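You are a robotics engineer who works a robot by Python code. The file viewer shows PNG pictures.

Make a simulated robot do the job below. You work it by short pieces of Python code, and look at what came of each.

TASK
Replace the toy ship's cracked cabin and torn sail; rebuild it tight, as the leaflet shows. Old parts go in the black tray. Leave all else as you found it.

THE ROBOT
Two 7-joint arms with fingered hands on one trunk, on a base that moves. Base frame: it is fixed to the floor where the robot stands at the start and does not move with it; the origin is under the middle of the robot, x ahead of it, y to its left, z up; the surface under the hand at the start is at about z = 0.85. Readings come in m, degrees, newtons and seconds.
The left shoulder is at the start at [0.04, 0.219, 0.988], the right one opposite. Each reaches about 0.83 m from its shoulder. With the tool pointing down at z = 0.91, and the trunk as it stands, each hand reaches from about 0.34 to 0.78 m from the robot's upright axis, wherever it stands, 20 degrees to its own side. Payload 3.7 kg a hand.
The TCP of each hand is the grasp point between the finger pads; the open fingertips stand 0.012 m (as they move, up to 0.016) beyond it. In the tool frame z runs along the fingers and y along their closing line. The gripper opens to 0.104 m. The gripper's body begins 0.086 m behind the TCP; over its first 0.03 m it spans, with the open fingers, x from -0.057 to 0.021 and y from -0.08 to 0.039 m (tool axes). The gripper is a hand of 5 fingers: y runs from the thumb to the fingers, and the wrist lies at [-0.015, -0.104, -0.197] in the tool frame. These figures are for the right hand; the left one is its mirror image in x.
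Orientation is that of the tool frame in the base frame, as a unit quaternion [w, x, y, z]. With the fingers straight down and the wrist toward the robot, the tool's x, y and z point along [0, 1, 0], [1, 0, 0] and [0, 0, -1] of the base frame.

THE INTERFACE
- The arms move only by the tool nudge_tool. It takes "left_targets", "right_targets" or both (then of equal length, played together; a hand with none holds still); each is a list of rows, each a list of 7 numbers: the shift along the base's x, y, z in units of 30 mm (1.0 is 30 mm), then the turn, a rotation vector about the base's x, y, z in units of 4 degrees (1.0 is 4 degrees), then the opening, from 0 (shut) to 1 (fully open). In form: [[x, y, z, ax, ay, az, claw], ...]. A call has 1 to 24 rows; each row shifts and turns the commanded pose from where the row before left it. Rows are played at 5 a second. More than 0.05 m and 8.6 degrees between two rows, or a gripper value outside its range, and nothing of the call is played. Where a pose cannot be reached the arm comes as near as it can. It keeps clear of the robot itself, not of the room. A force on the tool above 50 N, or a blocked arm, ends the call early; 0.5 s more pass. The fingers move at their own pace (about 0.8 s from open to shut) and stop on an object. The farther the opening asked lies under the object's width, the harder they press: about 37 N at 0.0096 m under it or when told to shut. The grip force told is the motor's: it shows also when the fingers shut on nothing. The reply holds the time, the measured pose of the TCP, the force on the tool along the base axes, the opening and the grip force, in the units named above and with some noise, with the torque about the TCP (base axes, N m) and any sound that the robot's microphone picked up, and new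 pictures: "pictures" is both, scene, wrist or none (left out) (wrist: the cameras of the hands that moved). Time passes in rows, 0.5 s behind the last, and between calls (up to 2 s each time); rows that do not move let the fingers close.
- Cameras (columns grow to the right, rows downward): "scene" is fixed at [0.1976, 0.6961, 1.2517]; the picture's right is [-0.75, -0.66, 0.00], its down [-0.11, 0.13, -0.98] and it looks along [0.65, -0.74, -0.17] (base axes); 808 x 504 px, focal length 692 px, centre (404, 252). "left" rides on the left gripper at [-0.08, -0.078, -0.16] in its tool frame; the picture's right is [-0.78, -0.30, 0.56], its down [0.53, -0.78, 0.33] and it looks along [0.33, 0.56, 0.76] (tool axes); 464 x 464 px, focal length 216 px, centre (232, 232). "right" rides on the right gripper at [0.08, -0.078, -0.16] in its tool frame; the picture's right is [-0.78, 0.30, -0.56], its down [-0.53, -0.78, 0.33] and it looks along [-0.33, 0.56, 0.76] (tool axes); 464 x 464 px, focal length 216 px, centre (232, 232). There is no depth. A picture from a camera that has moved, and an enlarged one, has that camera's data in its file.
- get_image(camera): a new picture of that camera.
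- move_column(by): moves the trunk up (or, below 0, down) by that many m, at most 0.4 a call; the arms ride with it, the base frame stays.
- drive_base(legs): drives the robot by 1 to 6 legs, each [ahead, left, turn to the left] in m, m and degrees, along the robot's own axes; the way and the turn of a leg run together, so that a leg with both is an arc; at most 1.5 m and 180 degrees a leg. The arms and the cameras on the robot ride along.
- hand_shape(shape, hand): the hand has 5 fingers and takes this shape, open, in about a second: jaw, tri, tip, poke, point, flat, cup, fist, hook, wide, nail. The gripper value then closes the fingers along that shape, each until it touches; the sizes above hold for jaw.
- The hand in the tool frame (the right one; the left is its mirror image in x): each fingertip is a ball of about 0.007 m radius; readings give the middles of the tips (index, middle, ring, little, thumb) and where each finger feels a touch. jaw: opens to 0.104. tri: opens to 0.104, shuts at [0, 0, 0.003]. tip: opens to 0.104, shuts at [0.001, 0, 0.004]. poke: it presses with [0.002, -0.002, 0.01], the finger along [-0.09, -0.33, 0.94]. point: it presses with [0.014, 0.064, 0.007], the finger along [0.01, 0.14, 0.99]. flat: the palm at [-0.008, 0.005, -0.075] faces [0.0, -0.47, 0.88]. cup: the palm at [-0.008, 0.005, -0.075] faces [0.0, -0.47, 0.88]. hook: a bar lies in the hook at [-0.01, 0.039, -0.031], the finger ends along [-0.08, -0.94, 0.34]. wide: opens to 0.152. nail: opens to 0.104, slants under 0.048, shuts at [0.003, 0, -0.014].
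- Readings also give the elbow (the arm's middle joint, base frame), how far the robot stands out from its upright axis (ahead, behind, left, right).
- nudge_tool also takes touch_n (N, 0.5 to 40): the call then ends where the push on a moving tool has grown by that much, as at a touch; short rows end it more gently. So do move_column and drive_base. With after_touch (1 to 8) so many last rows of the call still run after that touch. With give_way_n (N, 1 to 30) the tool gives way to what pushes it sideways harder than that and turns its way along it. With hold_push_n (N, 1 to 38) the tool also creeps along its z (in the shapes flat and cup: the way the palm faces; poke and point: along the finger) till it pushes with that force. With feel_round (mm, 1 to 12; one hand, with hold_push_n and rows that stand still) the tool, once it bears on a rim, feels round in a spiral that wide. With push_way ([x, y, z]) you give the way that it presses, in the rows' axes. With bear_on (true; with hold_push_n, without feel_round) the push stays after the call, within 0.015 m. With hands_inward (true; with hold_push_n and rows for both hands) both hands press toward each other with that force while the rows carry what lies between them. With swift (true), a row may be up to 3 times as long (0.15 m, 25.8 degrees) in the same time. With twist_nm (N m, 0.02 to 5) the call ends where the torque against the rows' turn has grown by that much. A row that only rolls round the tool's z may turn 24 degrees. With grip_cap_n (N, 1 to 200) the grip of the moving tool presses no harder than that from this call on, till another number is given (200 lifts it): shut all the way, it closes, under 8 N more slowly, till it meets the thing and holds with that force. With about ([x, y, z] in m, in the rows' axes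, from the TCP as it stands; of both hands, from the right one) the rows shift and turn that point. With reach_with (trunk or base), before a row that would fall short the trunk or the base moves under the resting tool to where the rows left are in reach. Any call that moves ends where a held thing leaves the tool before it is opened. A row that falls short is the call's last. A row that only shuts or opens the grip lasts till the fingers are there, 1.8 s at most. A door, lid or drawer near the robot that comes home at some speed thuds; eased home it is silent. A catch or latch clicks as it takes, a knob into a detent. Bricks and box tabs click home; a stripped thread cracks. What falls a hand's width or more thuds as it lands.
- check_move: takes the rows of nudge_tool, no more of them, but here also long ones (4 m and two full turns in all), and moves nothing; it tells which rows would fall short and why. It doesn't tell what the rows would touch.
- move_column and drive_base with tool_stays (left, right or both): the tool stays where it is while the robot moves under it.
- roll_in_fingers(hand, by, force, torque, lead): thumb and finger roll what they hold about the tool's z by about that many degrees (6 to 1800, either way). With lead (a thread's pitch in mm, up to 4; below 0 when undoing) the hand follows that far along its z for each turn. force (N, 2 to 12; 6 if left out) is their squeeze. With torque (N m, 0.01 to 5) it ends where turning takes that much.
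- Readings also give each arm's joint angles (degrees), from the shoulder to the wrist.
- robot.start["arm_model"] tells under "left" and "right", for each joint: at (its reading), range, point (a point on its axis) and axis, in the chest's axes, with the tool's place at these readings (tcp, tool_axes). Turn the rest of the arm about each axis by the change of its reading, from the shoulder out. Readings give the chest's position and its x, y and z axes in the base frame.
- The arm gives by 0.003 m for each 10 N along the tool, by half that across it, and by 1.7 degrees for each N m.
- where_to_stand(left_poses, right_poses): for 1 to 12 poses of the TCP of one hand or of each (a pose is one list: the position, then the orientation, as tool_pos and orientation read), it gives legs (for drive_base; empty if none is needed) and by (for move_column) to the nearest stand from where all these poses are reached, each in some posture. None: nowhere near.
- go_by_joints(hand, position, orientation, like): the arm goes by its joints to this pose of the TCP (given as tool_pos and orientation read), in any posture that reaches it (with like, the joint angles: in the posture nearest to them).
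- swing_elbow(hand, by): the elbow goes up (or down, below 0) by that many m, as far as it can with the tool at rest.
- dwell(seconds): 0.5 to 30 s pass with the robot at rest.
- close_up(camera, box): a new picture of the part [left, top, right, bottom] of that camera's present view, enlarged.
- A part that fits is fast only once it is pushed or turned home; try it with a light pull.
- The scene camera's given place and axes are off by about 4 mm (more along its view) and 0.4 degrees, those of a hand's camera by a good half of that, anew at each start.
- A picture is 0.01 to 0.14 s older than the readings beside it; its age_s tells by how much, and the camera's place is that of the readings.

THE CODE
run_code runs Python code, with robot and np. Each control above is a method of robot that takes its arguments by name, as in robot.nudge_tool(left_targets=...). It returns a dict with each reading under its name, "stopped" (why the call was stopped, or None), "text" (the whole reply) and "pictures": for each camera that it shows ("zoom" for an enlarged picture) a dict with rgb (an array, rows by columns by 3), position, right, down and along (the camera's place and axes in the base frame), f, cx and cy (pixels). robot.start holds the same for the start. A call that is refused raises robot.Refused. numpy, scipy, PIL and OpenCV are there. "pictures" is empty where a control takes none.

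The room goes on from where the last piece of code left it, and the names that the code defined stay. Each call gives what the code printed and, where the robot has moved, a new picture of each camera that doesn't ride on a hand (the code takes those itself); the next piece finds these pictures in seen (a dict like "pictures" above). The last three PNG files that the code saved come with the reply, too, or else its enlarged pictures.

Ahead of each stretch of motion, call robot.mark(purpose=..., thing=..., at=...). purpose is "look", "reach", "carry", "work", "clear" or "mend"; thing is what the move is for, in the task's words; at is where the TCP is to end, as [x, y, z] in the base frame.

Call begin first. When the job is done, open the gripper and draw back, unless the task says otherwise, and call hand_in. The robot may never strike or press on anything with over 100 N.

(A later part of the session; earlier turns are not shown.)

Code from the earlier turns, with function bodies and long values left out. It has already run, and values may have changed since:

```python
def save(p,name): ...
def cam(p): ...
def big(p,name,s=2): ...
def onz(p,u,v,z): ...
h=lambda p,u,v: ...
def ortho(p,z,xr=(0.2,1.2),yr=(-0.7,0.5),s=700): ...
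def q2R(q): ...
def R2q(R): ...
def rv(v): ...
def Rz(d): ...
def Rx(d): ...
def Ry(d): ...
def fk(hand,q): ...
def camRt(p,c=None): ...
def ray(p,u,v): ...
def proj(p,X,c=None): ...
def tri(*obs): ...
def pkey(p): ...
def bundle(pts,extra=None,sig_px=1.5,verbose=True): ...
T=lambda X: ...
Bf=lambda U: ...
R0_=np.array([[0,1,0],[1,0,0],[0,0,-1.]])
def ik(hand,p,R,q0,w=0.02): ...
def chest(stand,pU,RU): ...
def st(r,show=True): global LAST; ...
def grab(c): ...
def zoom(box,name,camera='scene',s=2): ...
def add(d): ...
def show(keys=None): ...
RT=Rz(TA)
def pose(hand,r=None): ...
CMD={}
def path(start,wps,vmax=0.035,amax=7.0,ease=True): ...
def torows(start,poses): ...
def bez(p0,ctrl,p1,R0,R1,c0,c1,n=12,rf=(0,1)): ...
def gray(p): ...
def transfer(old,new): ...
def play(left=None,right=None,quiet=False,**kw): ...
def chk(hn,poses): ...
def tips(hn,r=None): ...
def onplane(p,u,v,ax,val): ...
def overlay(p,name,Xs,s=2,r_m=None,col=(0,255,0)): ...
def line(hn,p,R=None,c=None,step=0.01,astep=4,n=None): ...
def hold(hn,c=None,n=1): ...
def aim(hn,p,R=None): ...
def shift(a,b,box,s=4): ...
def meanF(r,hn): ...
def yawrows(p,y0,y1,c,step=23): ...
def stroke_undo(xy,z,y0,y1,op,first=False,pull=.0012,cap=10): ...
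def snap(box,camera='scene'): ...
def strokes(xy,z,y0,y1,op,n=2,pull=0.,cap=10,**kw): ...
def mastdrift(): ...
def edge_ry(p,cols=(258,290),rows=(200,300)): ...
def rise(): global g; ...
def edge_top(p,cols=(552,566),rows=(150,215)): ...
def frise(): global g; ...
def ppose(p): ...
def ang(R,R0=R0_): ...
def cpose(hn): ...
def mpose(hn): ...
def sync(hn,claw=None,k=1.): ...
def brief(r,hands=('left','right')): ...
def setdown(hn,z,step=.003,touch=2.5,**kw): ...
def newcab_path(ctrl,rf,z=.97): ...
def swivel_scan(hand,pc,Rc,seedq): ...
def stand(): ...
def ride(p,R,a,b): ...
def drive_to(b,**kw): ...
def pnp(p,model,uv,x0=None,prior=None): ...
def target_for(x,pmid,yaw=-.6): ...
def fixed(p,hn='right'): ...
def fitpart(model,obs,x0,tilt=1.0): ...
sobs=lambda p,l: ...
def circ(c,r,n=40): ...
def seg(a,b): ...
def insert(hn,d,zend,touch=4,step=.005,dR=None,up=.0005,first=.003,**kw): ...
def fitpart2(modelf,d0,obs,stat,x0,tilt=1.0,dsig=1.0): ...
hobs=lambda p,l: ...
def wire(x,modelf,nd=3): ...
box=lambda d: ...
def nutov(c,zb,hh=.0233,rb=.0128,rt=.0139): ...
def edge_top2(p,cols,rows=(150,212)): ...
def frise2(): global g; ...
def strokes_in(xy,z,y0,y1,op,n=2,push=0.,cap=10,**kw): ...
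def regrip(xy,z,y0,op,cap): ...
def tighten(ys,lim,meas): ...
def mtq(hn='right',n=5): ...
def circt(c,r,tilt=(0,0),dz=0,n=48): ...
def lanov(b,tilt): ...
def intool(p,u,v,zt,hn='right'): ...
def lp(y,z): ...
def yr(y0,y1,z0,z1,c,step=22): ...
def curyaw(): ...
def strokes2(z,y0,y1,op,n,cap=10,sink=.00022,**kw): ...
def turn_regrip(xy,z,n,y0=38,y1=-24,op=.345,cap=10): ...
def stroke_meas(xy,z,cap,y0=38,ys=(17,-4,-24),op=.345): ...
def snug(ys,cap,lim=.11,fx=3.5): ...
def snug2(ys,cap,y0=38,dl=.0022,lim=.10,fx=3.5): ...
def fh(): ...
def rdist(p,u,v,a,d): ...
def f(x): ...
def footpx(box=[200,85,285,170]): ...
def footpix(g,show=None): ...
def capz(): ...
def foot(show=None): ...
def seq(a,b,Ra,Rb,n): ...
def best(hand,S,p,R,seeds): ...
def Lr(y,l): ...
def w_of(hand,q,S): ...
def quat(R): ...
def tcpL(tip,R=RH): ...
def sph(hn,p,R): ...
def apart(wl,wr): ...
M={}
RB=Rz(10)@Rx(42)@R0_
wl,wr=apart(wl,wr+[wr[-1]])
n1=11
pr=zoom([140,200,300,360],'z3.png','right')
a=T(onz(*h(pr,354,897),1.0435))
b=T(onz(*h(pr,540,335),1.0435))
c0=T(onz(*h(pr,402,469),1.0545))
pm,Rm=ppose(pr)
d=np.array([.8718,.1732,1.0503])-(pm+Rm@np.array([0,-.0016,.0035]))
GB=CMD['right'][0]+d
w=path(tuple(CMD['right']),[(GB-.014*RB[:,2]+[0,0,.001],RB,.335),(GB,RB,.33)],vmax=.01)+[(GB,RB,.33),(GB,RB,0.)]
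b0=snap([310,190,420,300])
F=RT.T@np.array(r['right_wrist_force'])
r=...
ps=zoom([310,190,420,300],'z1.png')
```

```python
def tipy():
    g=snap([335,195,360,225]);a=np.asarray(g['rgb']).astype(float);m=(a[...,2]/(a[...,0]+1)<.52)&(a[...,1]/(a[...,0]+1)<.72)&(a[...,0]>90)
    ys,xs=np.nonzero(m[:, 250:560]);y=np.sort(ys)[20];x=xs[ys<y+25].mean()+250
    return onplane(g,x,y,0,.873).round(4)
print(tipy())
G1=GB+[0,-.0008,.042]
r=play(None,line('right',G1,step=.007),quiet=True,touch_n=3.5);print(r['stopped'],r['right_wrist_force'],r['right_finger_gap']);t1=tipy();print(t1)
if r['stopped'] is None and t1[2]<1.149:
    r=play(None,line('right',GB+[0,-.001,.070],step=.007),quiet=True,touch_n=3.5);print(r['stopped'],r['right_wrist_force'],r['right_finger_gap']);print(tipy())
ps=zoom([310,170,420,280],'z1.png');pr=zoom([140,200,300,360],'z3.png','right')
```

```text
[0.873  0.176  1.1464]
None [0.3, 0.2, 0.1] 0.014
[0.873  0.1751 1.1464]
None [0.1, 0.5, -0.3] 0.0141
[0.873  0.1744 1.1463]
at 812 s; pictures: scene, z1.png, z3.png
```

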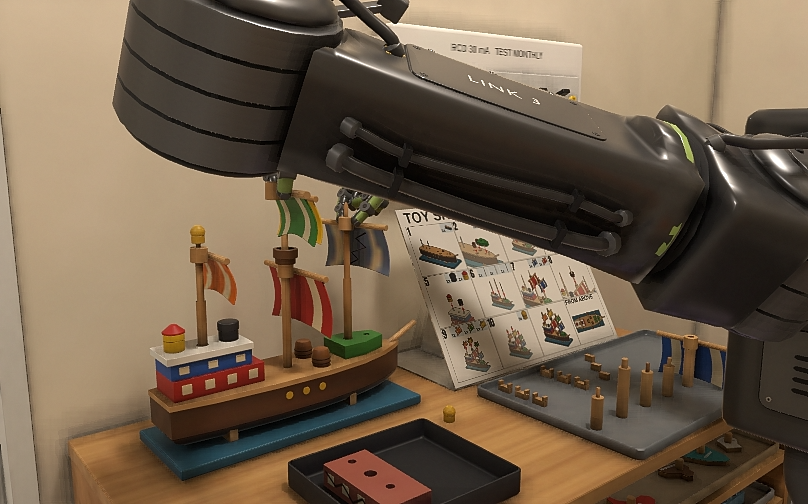

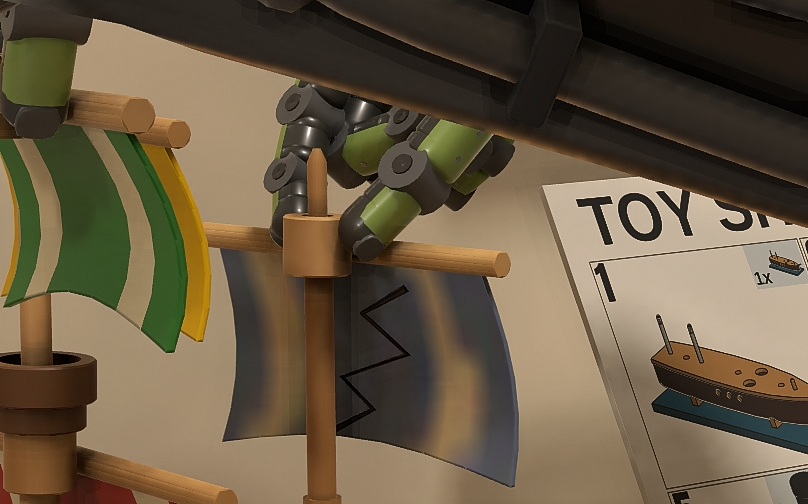

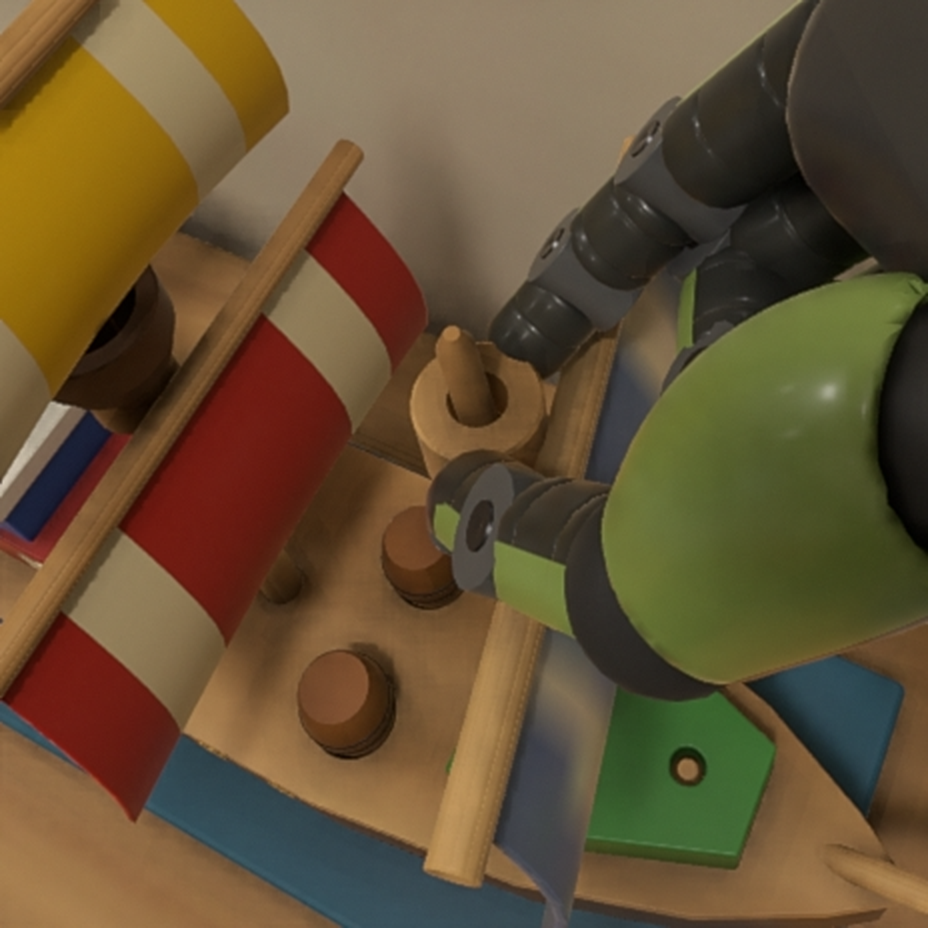

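```python
cr=CMD['right'];RTR=Rz(6)@Rx(-7)@R0_
wr=path(tuple(cr),[(cr[0]+[0,0,.049],RB,0.)],vmax=.0125,ease=False)
wr+=path(wr[-1],[([.85,.157,1.18],RB,0.),([.775,.15,1.155],Rz(7)@Rx(32)@R0_,0.),([.685,.195,1.035],Rz(6)@Rx(12)@R0_,0.),([.633,.252,.925],RTR,0.)],vmax=.03)
_=apart([tuple(CMD['left'])],wr)
if chk('right',wr):
    r=play(None,wr+[wr[-1]])
    pr=grab('right');big(pr,'z3.png',2);ps=zoom([280,370,540,504],'z1.png')
```

```text
apart [204 206 205 201 198 191 173 151 130 112  98  91  91 100 103 100 105 119 132 133]
right 20 rows: every row is in reach
t=816.7 stopped=None
 right p=[0.6342 0.2524 0.9266] F=[ 0.6  0.2 -0.9] M=[0.   0.   0.03] gap=0.0146 grip=10.3 q=[  87  -15  -99   83 -129   90  -87] dcmd=[1.2 0.4 1.6] mm, [ 0.3 -0.1 -0.1] deg
  > left_touch: [[0.0003, 0.0093, 0.0033], -, -, -, [0.001, -0.012, 0.0026]]
  > right_touch: [[0.002, 0.0086, 0.0054], -, -, -, [0.0024, -0.0097, 0.0038]]
at 817 s; pictures: scene, z3.png, z1.png
```

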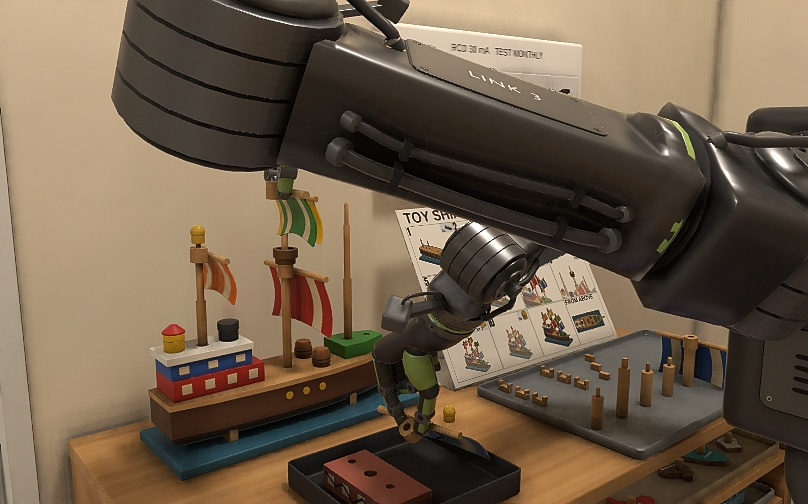

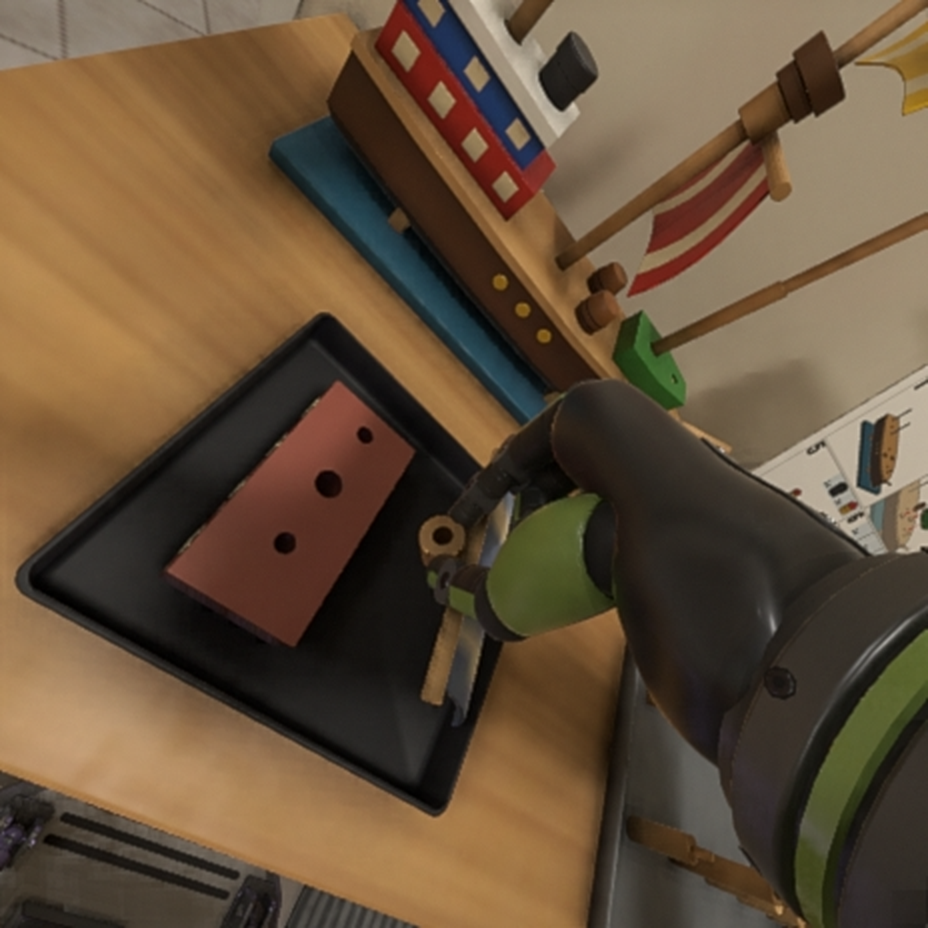

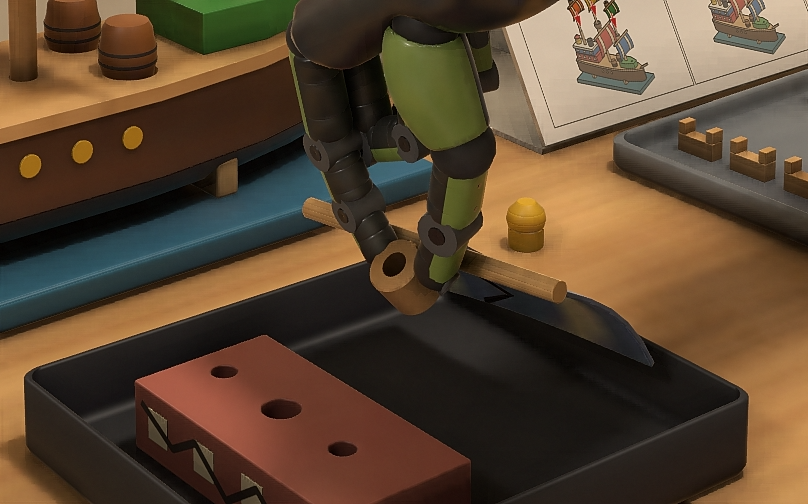

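```python
for nm,a,b in [('cloth corner',(457,726),(653,364)),('collar',(442,537),(394,264)),('yard near',(432,702),(560,291)),('cabin far',(414,451),(266,335)),('cabin near',(295,645),(470,459)),('tray',(441,813),(746,393))]:
    X,e=tri(h(pr,*a),(ps,*b));print(nm,T(X).round(4),e)
print(T(onz(ps,305,208,.933)).round(3))
chk('right',line('right',[.633,.252,.872],step=.006))
```

```text
cloth corner [0.579  0.1829 0.8832] [0.8, 0.8]
collar [0.6328 0.26   0.9241] [0.7, 0.7]
yard near [0.5736 0.2355 0.9285] [0.6, 0.6]
cabin far [0.6883 0.277  0.881 ] [0.1, 0.1]
cabin near [0.5729 0.2766 0.8809] [0.3, 0.3]
tray [0.5446 0.1727 0.8819] [0.1, 0.1]
[0.676 0.268 0.933]
right 9 rows: every row is in reach
at 817 s; pictures: scene
```

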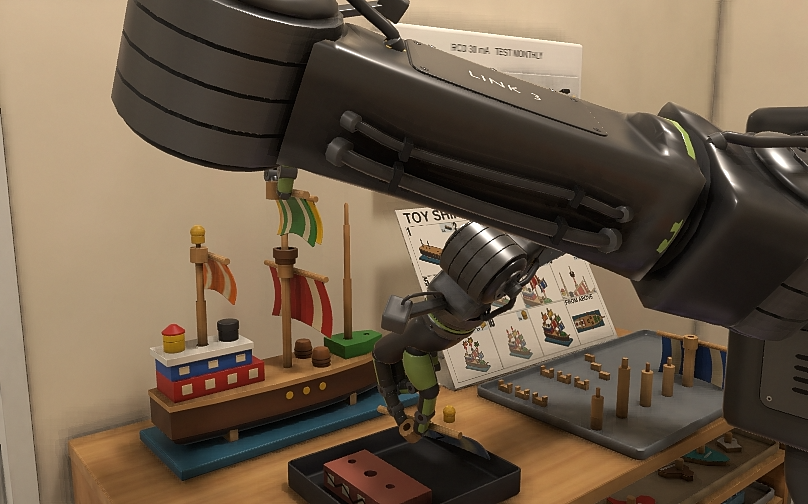

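```python
RT2=Rz(4)@Rx(-7)@R0_
w=line('right',[.633,.2545,.902],R=RT2,step=.008)
w+=[(np.array([.633,.2545+.0003*k,.902-.0042*k]),RT2,0.) for k in range(1,8)]
chk('right',w)
r=play(None,w,touch_n=2.5)
ps=zoom([340,390,540,504],'z1.png');pr=zoom([130,190,330,390],'z3.png','right')
```

```text
right 10 rows: every row is in reach
t=819.7 stopped=stopped in row 10 (right hand): the force on the tool changed by as much as was asked; the
 right p=[0.6344 0.2572 0.8796] F=[0.7 0.  1.5] M=[-0.03 -0.02  0.  ] gap=0.0125 grip=6.0 q=[  75  -16  -96   78 -141   93  -89] dcmd=[1.4 0.6 7. ] mm, [ 0.1 -0.2 -0.2] deg
  > left_touch: [[-0.0005, 0.0096, 0.004], -, -, -, [0.0002, -0.0119, 0.0046]]
  > right_touch: [[0.0006, 0.0085, 0.0045], -, -, -, [-0.0003, -0.0109, 0.0048]]
at 820 s; pictures: scene, z1.png, z3.png
```

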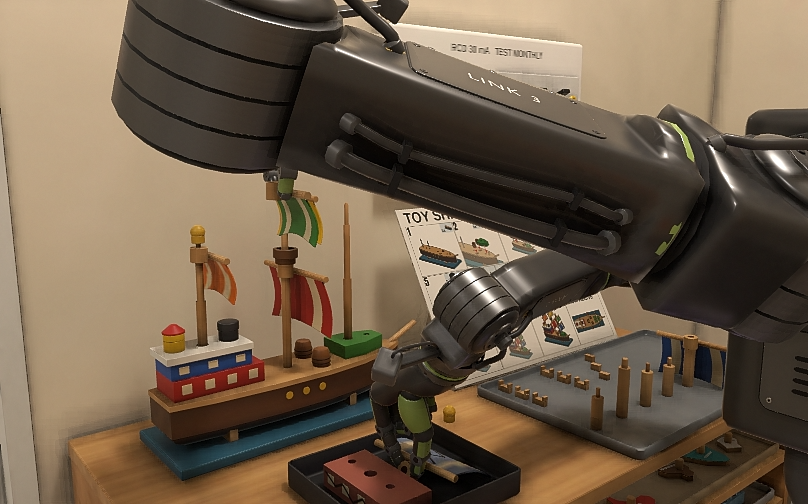

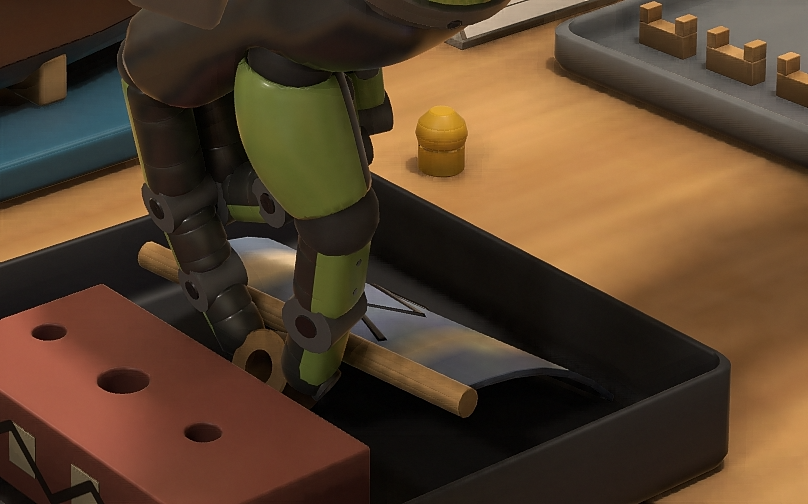

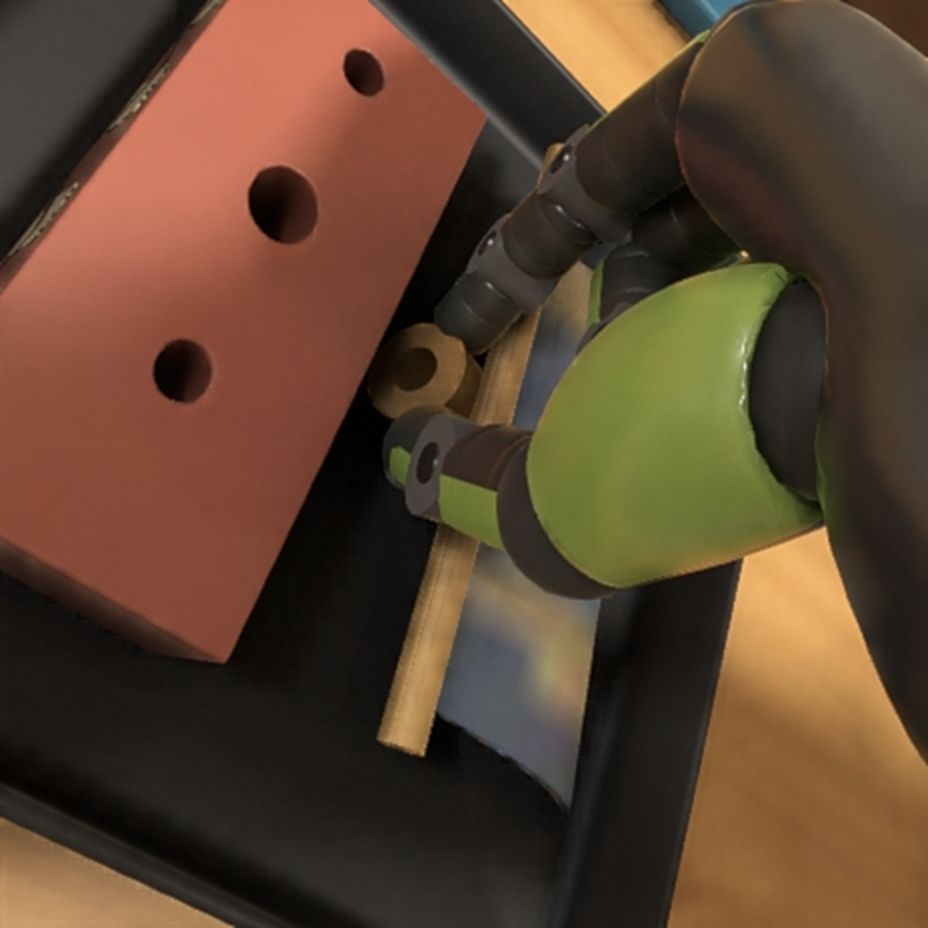

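```python
cr=CMD['right'];cr[1]=RT2;print(cr[0])
RN=Rz(-1.2)@Rx(25)@R0_
NC=np.array([.593,-.2672,.9345-.0055]);GN=NC-RN@np.array([0,-.0016,.0035]);PREN=GN-.04*RN[:,2]
w=[(cr[0],RT2,.22),(cr[0]+[0,.001,.002],RT2,.33)]
w+=path(w[-1],[(cr[0]+[0,.003,.03],RT2,.34),([.635,.22,.96],Rz(2)@Rx(2)@R0_,.34),([.63,.05,1.02],Rx(15)@R0_,.34),([.605,-.20,1.02],RN,.34),(PREN+[0,0,.015],RN,.34),(PREN,RN,.34)],vmax=.04)
chk('right',w);chk('right',w+[(GN,RN,.34),(GN+[0,0,.03],RN,.34)]);_=apart([tuple(CMD['left'])],w)
```

```text
[0.6344 0.2572 0.8796]
right 21 rows: every row is in reach
right 23 rows: every row is in reach
apart [147 146 136 134 125 139 162 177 192 214 245 279 315 351 388 425 463 499 534 562 566]
at 820 s; pictures: scene
```

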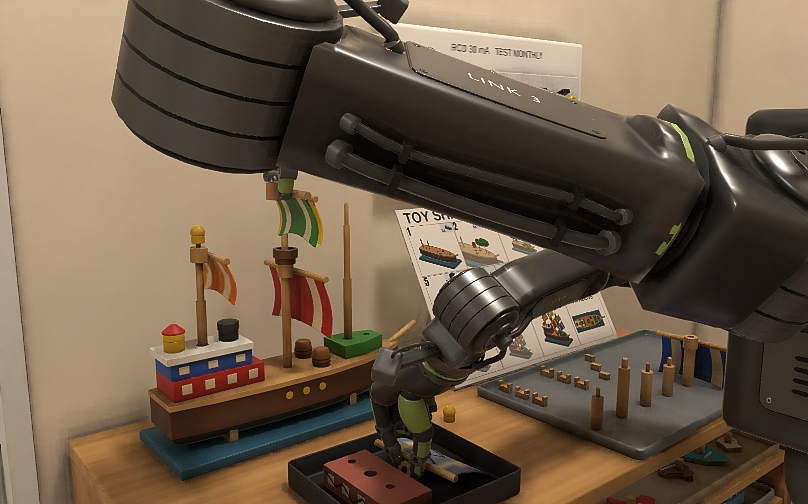

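```python
robot.mark(purpose='reach',thing='new sail',at=[float(x) for x in Bf(GN)])
r=play(None,w+[w[-1]])
pr=zoom([120,190,320,390],'z3.png','right');ps=zoom([640,300,760,400],'z1.png');pl=zoom([174,205,314,345],'z2.png','left')
```

```text
t=825.8 stopped=None
 right p=[ 0.595  -0.2872  0.9681] F=[ 1.2 -0.8 -0.6] M=[ 0.02  0.02 -0.05] gap=0.0334 grip=0.0 q=[  69  102  -81  121  -83   35 -156] dcmd=[ 0.8 -1.6 -0.3] mm, [-0.   0.1  0. ] deg
  > left_touch: [[-0.0004, 0.0086, 0.0035], -, -, -, [-0.0006, -0.0118, 0.0035]]
at 826 s; pictures: scene, z3.png, z1.png, z2.png
```

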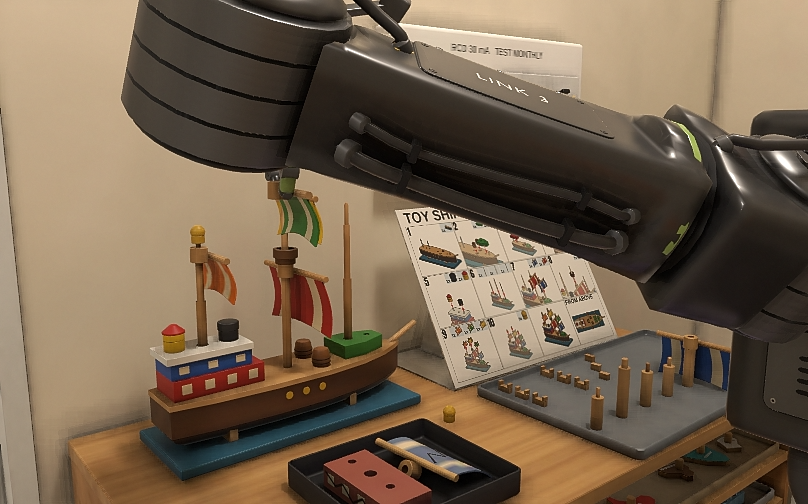

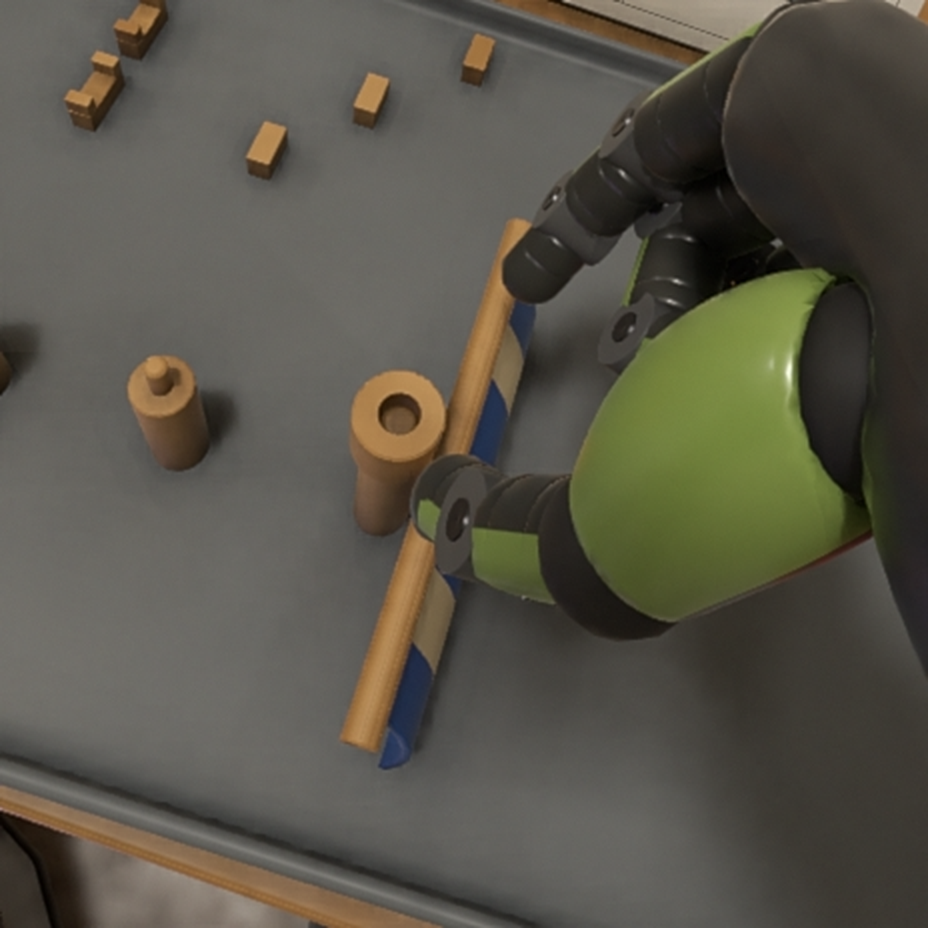

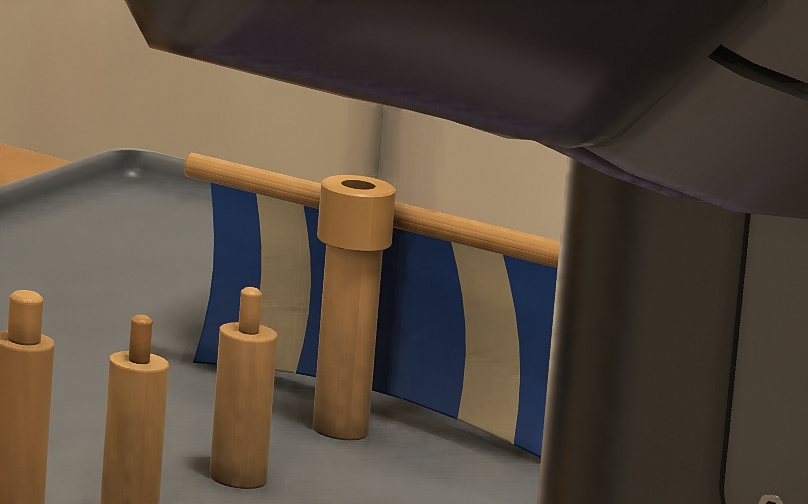

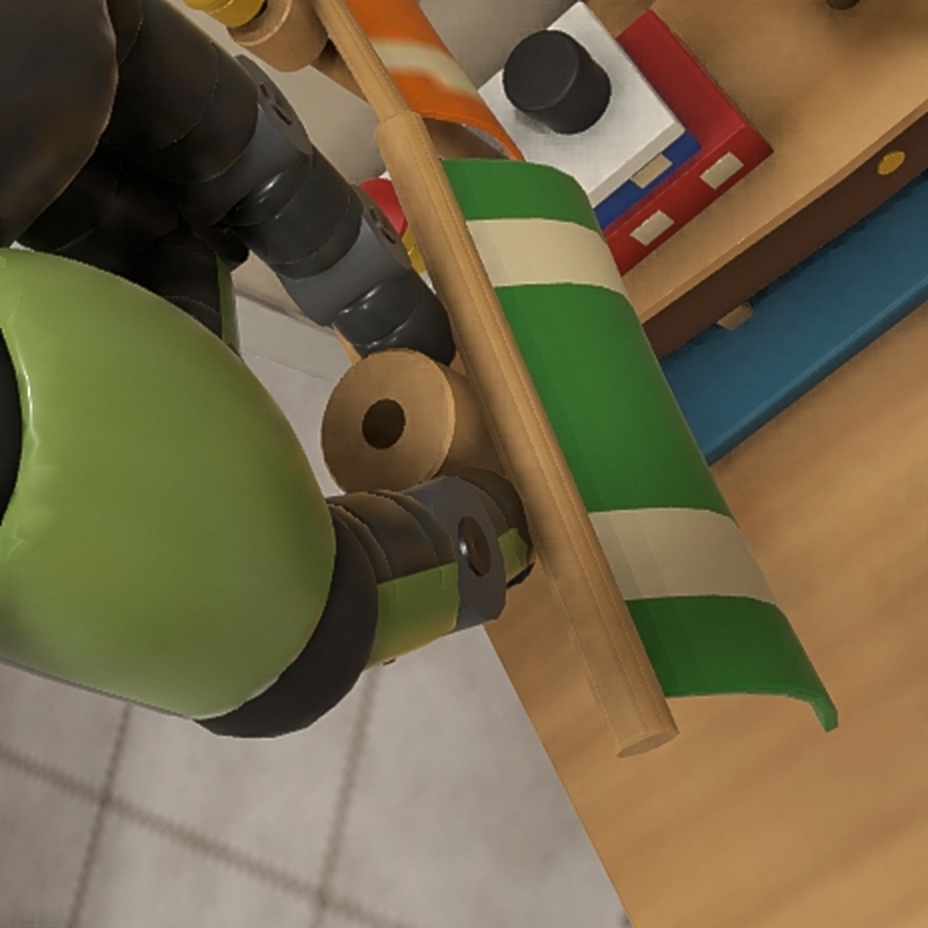

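```python
X,e=tri(h(pr,399,415),(ps,358,185));X=T(X);print(X.round(4),e)
c0=T(onz(*h(pr,399,415),(X[2]+.9345)/2));pm,Rm=ppose(pr);print(c0.round(4),pm.round(4))
a=T(onz(*h(pr,359,745),c0[2]-.0105));b=T(onz(*h(pr,520,226),c0[2]-.0105));yw=np.degrees(np.arctan2(*(b-a)[1::-1]));print(a,b,yw)
d=c0+[0,.0005,-.0055]-(pm+Rm@np.array([0,-.0016,.0035]));GN=CMD['right'][0]+d;print(d.round(4))
if abs(yw+1.2)<3 and np.linalg.norm(c0-[.593,-.2672,.9345])<.005:
    w=path(tuple(CMD['right']),[(GN-.015*RN[:,2]+[0,0,.001],RN,.335),(GN,RN,.33)],vmax=.011)+[(GN,RN,.33),(GN,RN,0.)]
    r=play(None,w,grip_cap_n=10);print(r['right_fingertips'][0],r['right_fingertips'][4])
    NREF=zoom([140,200,300,360],'z3.png','right')
    F=RT.T@np.array(r['right_wrist_force'])
    if r['stopped'] is None and np.linalg.norm(F)<3.5 and r['right_finger_gap']>.008:
        robot.mark(purpose='carry',thing='new sail',at=[float(x) for x in Bf([.873,.172,1.052])])
        r=play(None,line('right',GN+[0,0,.022],step=.0055),touch_n=4)
        pr=zoom([140,200,300,360],'z2.png','right');ps=zoom([640,300,760,400],'z1.png')
```

```text
[ 0.5937 -0.2687  0.9343] [0.1, 0.1]
[ 0.5936 -0.2687  0.9344] [ 0.5954 -0.2864  0.9679]
[ 0.5322 -0.2836  0.9239] [ 0.6565 -0.2804  0.9239] 1.4695517244207394
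[-0.0003  0.0166 -0.0358]
t=828.6 stopped=None
 right p=[ 0.593  -0.2705  0.9329] F=[ 0.7 -0.5  0.3] M=[ 0.03 -0.    0.  ] gap=0.0154 grip=10.0 q=[  65   99  -84  122  -92   28 -149] dcmd=[-1.  -1.6  0.3] mm, [ 0.1  0.1 -0.1] deg
  > left_mean force: [0.05, -0.07, -0.14]
  > left_touch: [[0.0, 0.0099, 0.004], -, -, -, [0.0003, -0.0115, 0.0031]]
  > right_mean force: [-0.16, 0.02, 0.07]
  > right_touch: [[0.0018, 0.0095, 0.0046], -, -, -, [-0.0028, -0.0116, 0.0018]]
[0.0001, 0.0143, 0.0043] [-0.0016, -0.0155, 0.003]
t=829.9 stopped=None
 right p=[ 0.5926 -0.2701  0.9546] F=[-0.7  1.1 -1.1] M=[-0.02  0.01 -0.03] gap=0.0152 grip=9.8 q=[  66  100  -81  124  -90   32 -149] dcmd=[-1.4 -1.1 -0. ] mm, [ 0.1 -0.  -0. ] deg
  > left_touch: [[-0.0003, 0.0094, 0.004], -, -, -, [0.0, -0.0114, 0.0033]]
  > right_touch: [[0.0009, 0.0099, 0.004], -, -, -, [-0.0007, -0.011, 0.002]]
at 830 s; pictures: scene, z3.png, z2.png, z1.png
```

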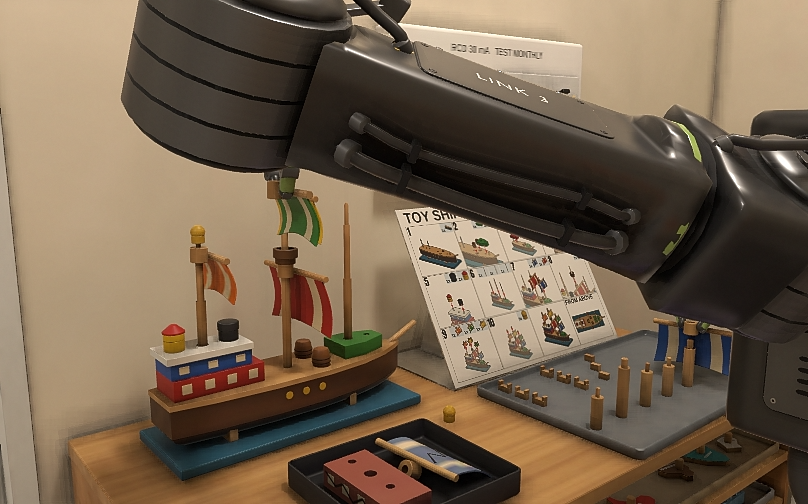

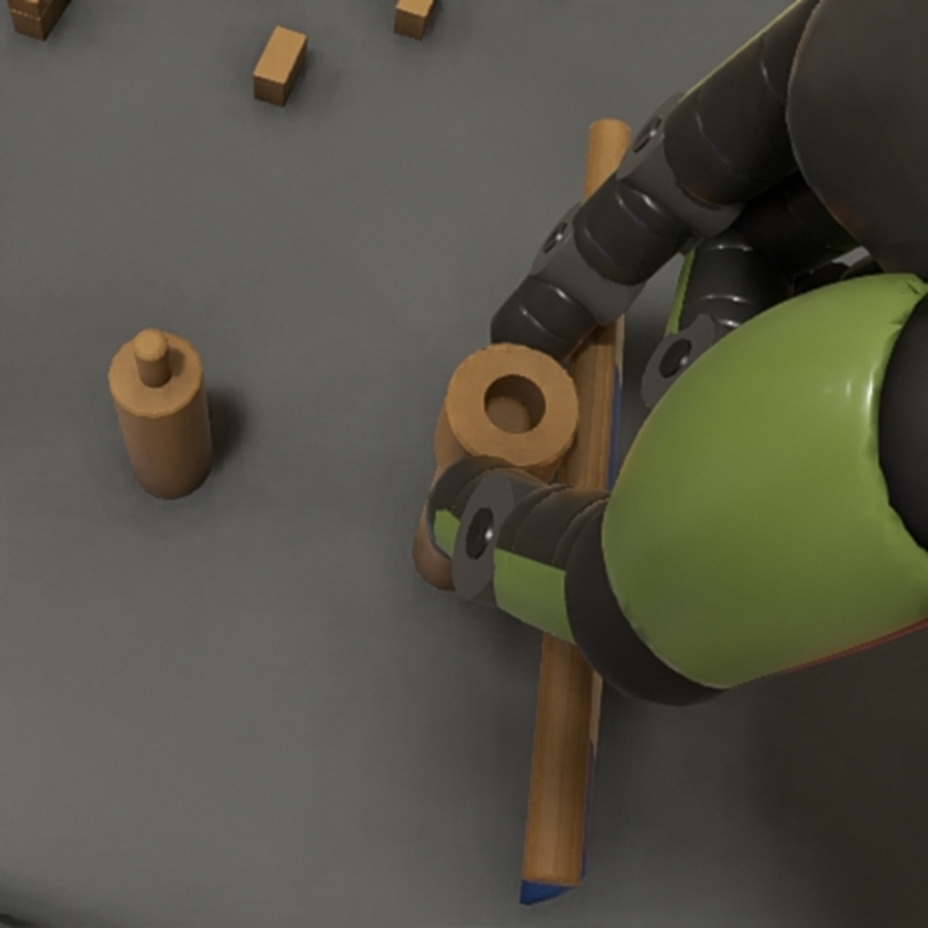

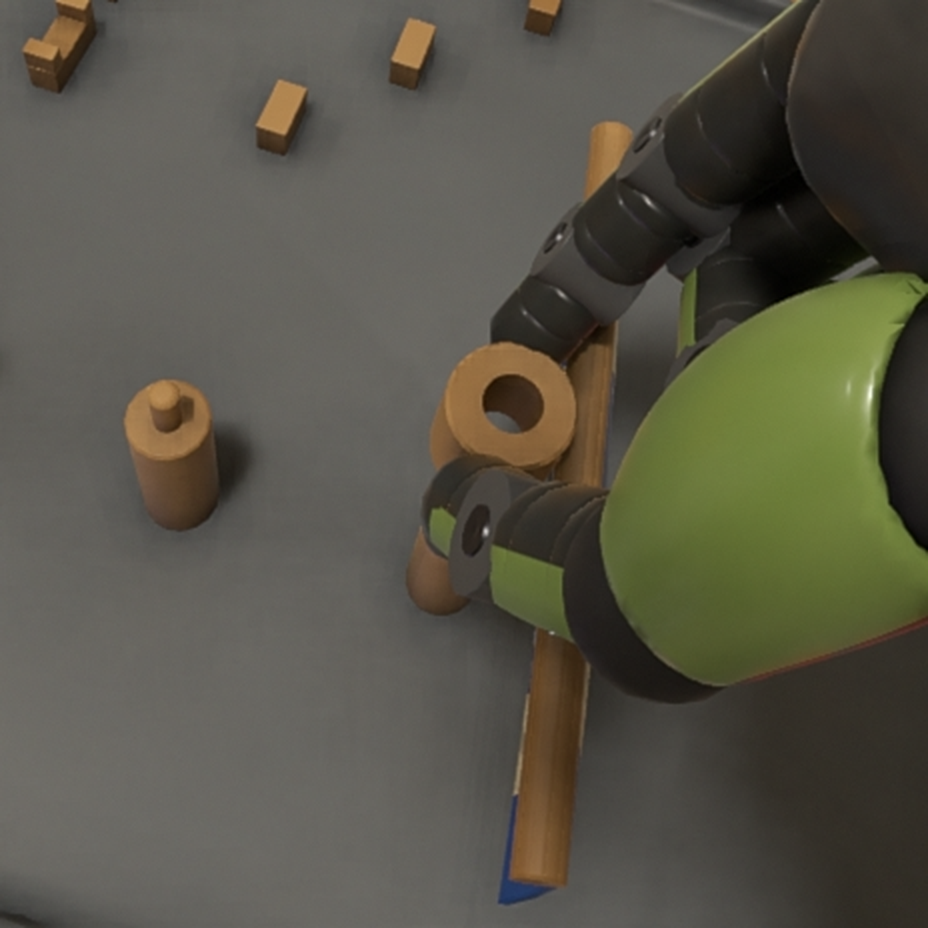

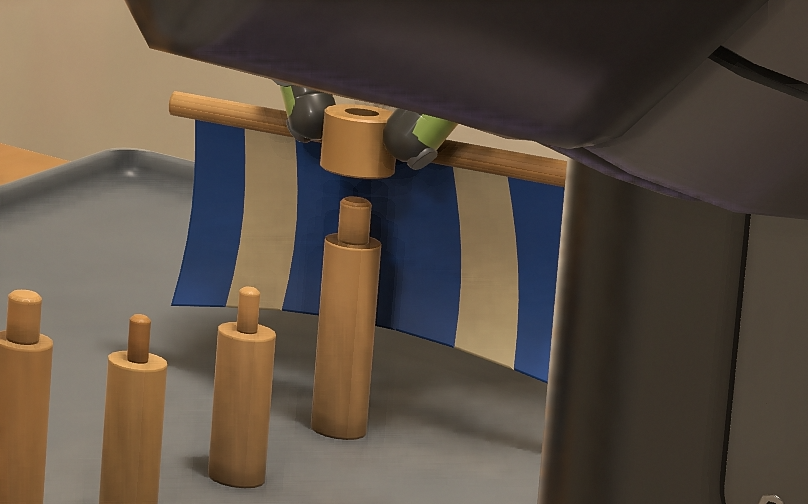

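```python
ct,e=tri(h(pr,511,405),(ps,360,112));ct=T(ct);print('top',ct.round(4),e)
ff,e=tri(h(pr,611,130),(ps,176,102));ff=T(ff);print('far',ff.round(4),e)
# near end: mirror so that the yard is 0.125 long
o,d=ray(pr,*h(pr,538,881)[1:]);o=T(o);d=T(d)
from scipy.optimize import brentq
ts=np.linspace(.1,.3,2001);Ls=np.linalg.norm(o+ts[:,None]*d-ff,axis=1);Lc=np.linalg.norm(o+ts[:,None]*d-ct,axis=1)
print('far-top',np.linalg.norm(ff-ct))
nn=T(onz(*h(pr,538,881),ct[2]-.0105));print('near',nn.round(4),np.linalg.norm(nn-ff),np.linalg.norm(nn-ct),'yaw',np.degrees(np.arctan2(*(ff-nn)[1::-1])))
pm,Rm=ppose(pr);print('top in tool',Rm.T@(ct-pm),ct-pm)
YN=np.degrees(np.arctan2(*(ff-nn)[1::-1]))
```

```text
top [ 0.5946 -0.2697  0.9564] [0.9, 0.9]
far [ 0.658  -0.2723  0.9456] [0.1, 0.1]
far-top 0.06434466695794534
near [ 0.5346 -0.2934  0.9459] 0.12512797691469757 0.06534992519146543 yaw 9.70494161335199
top in tool [ 0.0015  0.0015 -0.0014] [0.0015 0.0008 0.0019]
at 830 s; pictures: none, as the robot has not moved
```

```python
cr=CMD['right'];RN2=Rz(-10)@Rx(25)@R0_
A=np.array([.8718,.1725,1.171])
w=path(tuple(cr),[(cr[0]+[0,-.002,.035],RN,0.),([.60,-.26,1.04],RN,0.),([.66,-.12,1.11],Rz(-4)@Rx(25)@R0_,0.),([.77,.06,1.175],Rz(-8)@Rx(25)@R0_,0.),([.855,.15,1.185],RN2,0.),(A+[-.001,-.003,.008],RN2,0.),(A,RN2,0.)],vmax=.036)
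_=apart([tuple(CMD['left'])],w)
if chk('right',w) and chk('right',w[1::2]+[(A,RN2,0.),(A-[0,0,.125],RN2,0.)]):
    r=play(None,w+[w[-1]])
    pr=zoom([140,200,300,360],'z3.png','right');ps=zoom([310,170,420,280],'z1.png');pl=grab('left');big(pl,'z2.png',2)
```

```text
apart [551 539 524 495 464 433 403 372 343 315 287 260 235 211 190 174 164 159 156 142 135]
right 21 rows: every row is in reach
right 12 rows: every row is in reach
t=835.3 stopped=None
 right p=[0.8732 0.1718 1.1722] F=[-0.5 -0.4  0.1] M=[-0.    0.02 -0.01] gap=0.0152 grip=10.3 q=[ 102   -2  -77   47 -112   70 -109] dcmd=[ 1.4 -0.7  1.2] mm, [ 0.4 -0.1 -0.1] deg
  > left_touch: [[0.0, 0.0099, 0.0039], -, -, -, [-0.0002, -0.0104, 0.0032]]
  > right_touch: [[0.0005, 0.0099, 0.0044], -, -, -, [-0.0015, -0.0114, 0.0028]]
at 835 s; pictures: scene, z3.png, z1.png, z2.png
```

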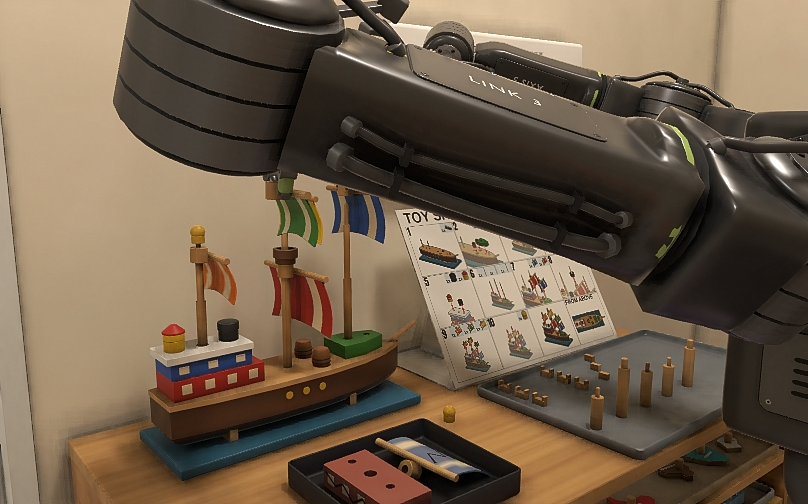

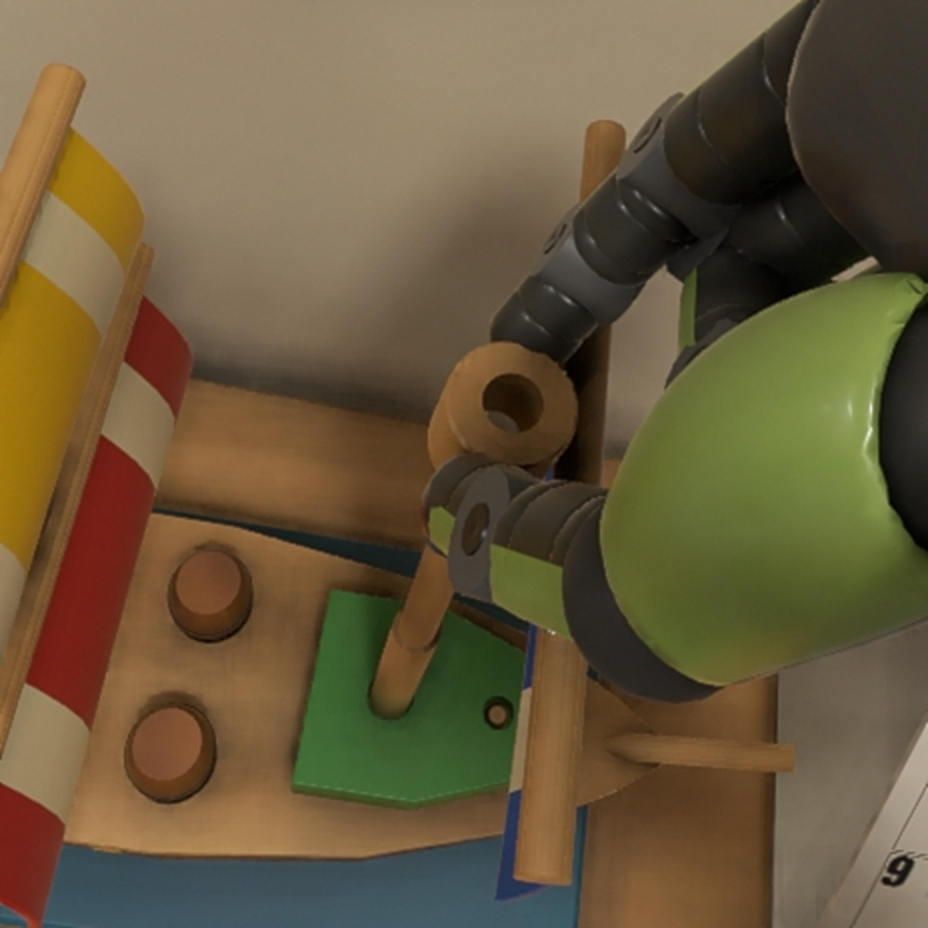

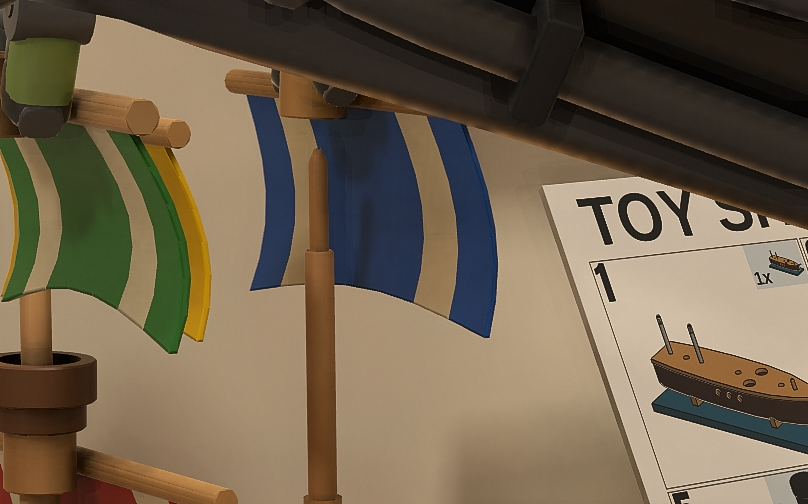

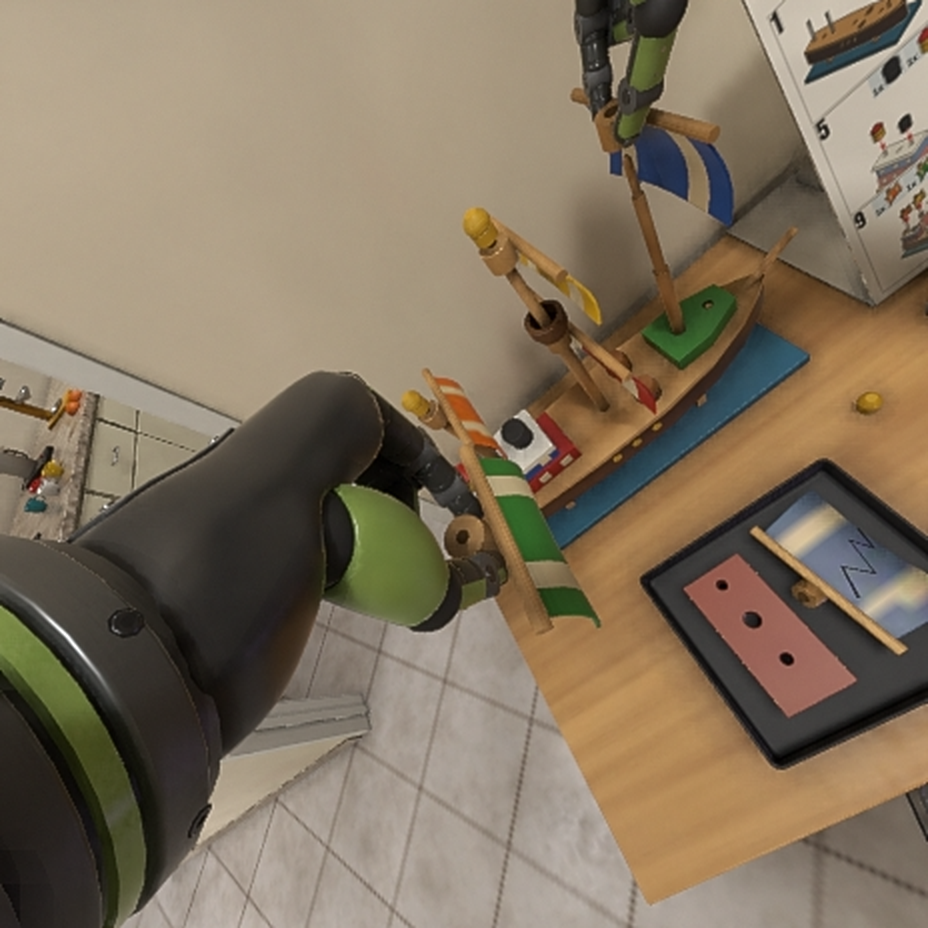

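```python
pl=zoom([280,35,370,125],'z2.png','left')
```

```text
at 835 s; pictures: z2.png
```

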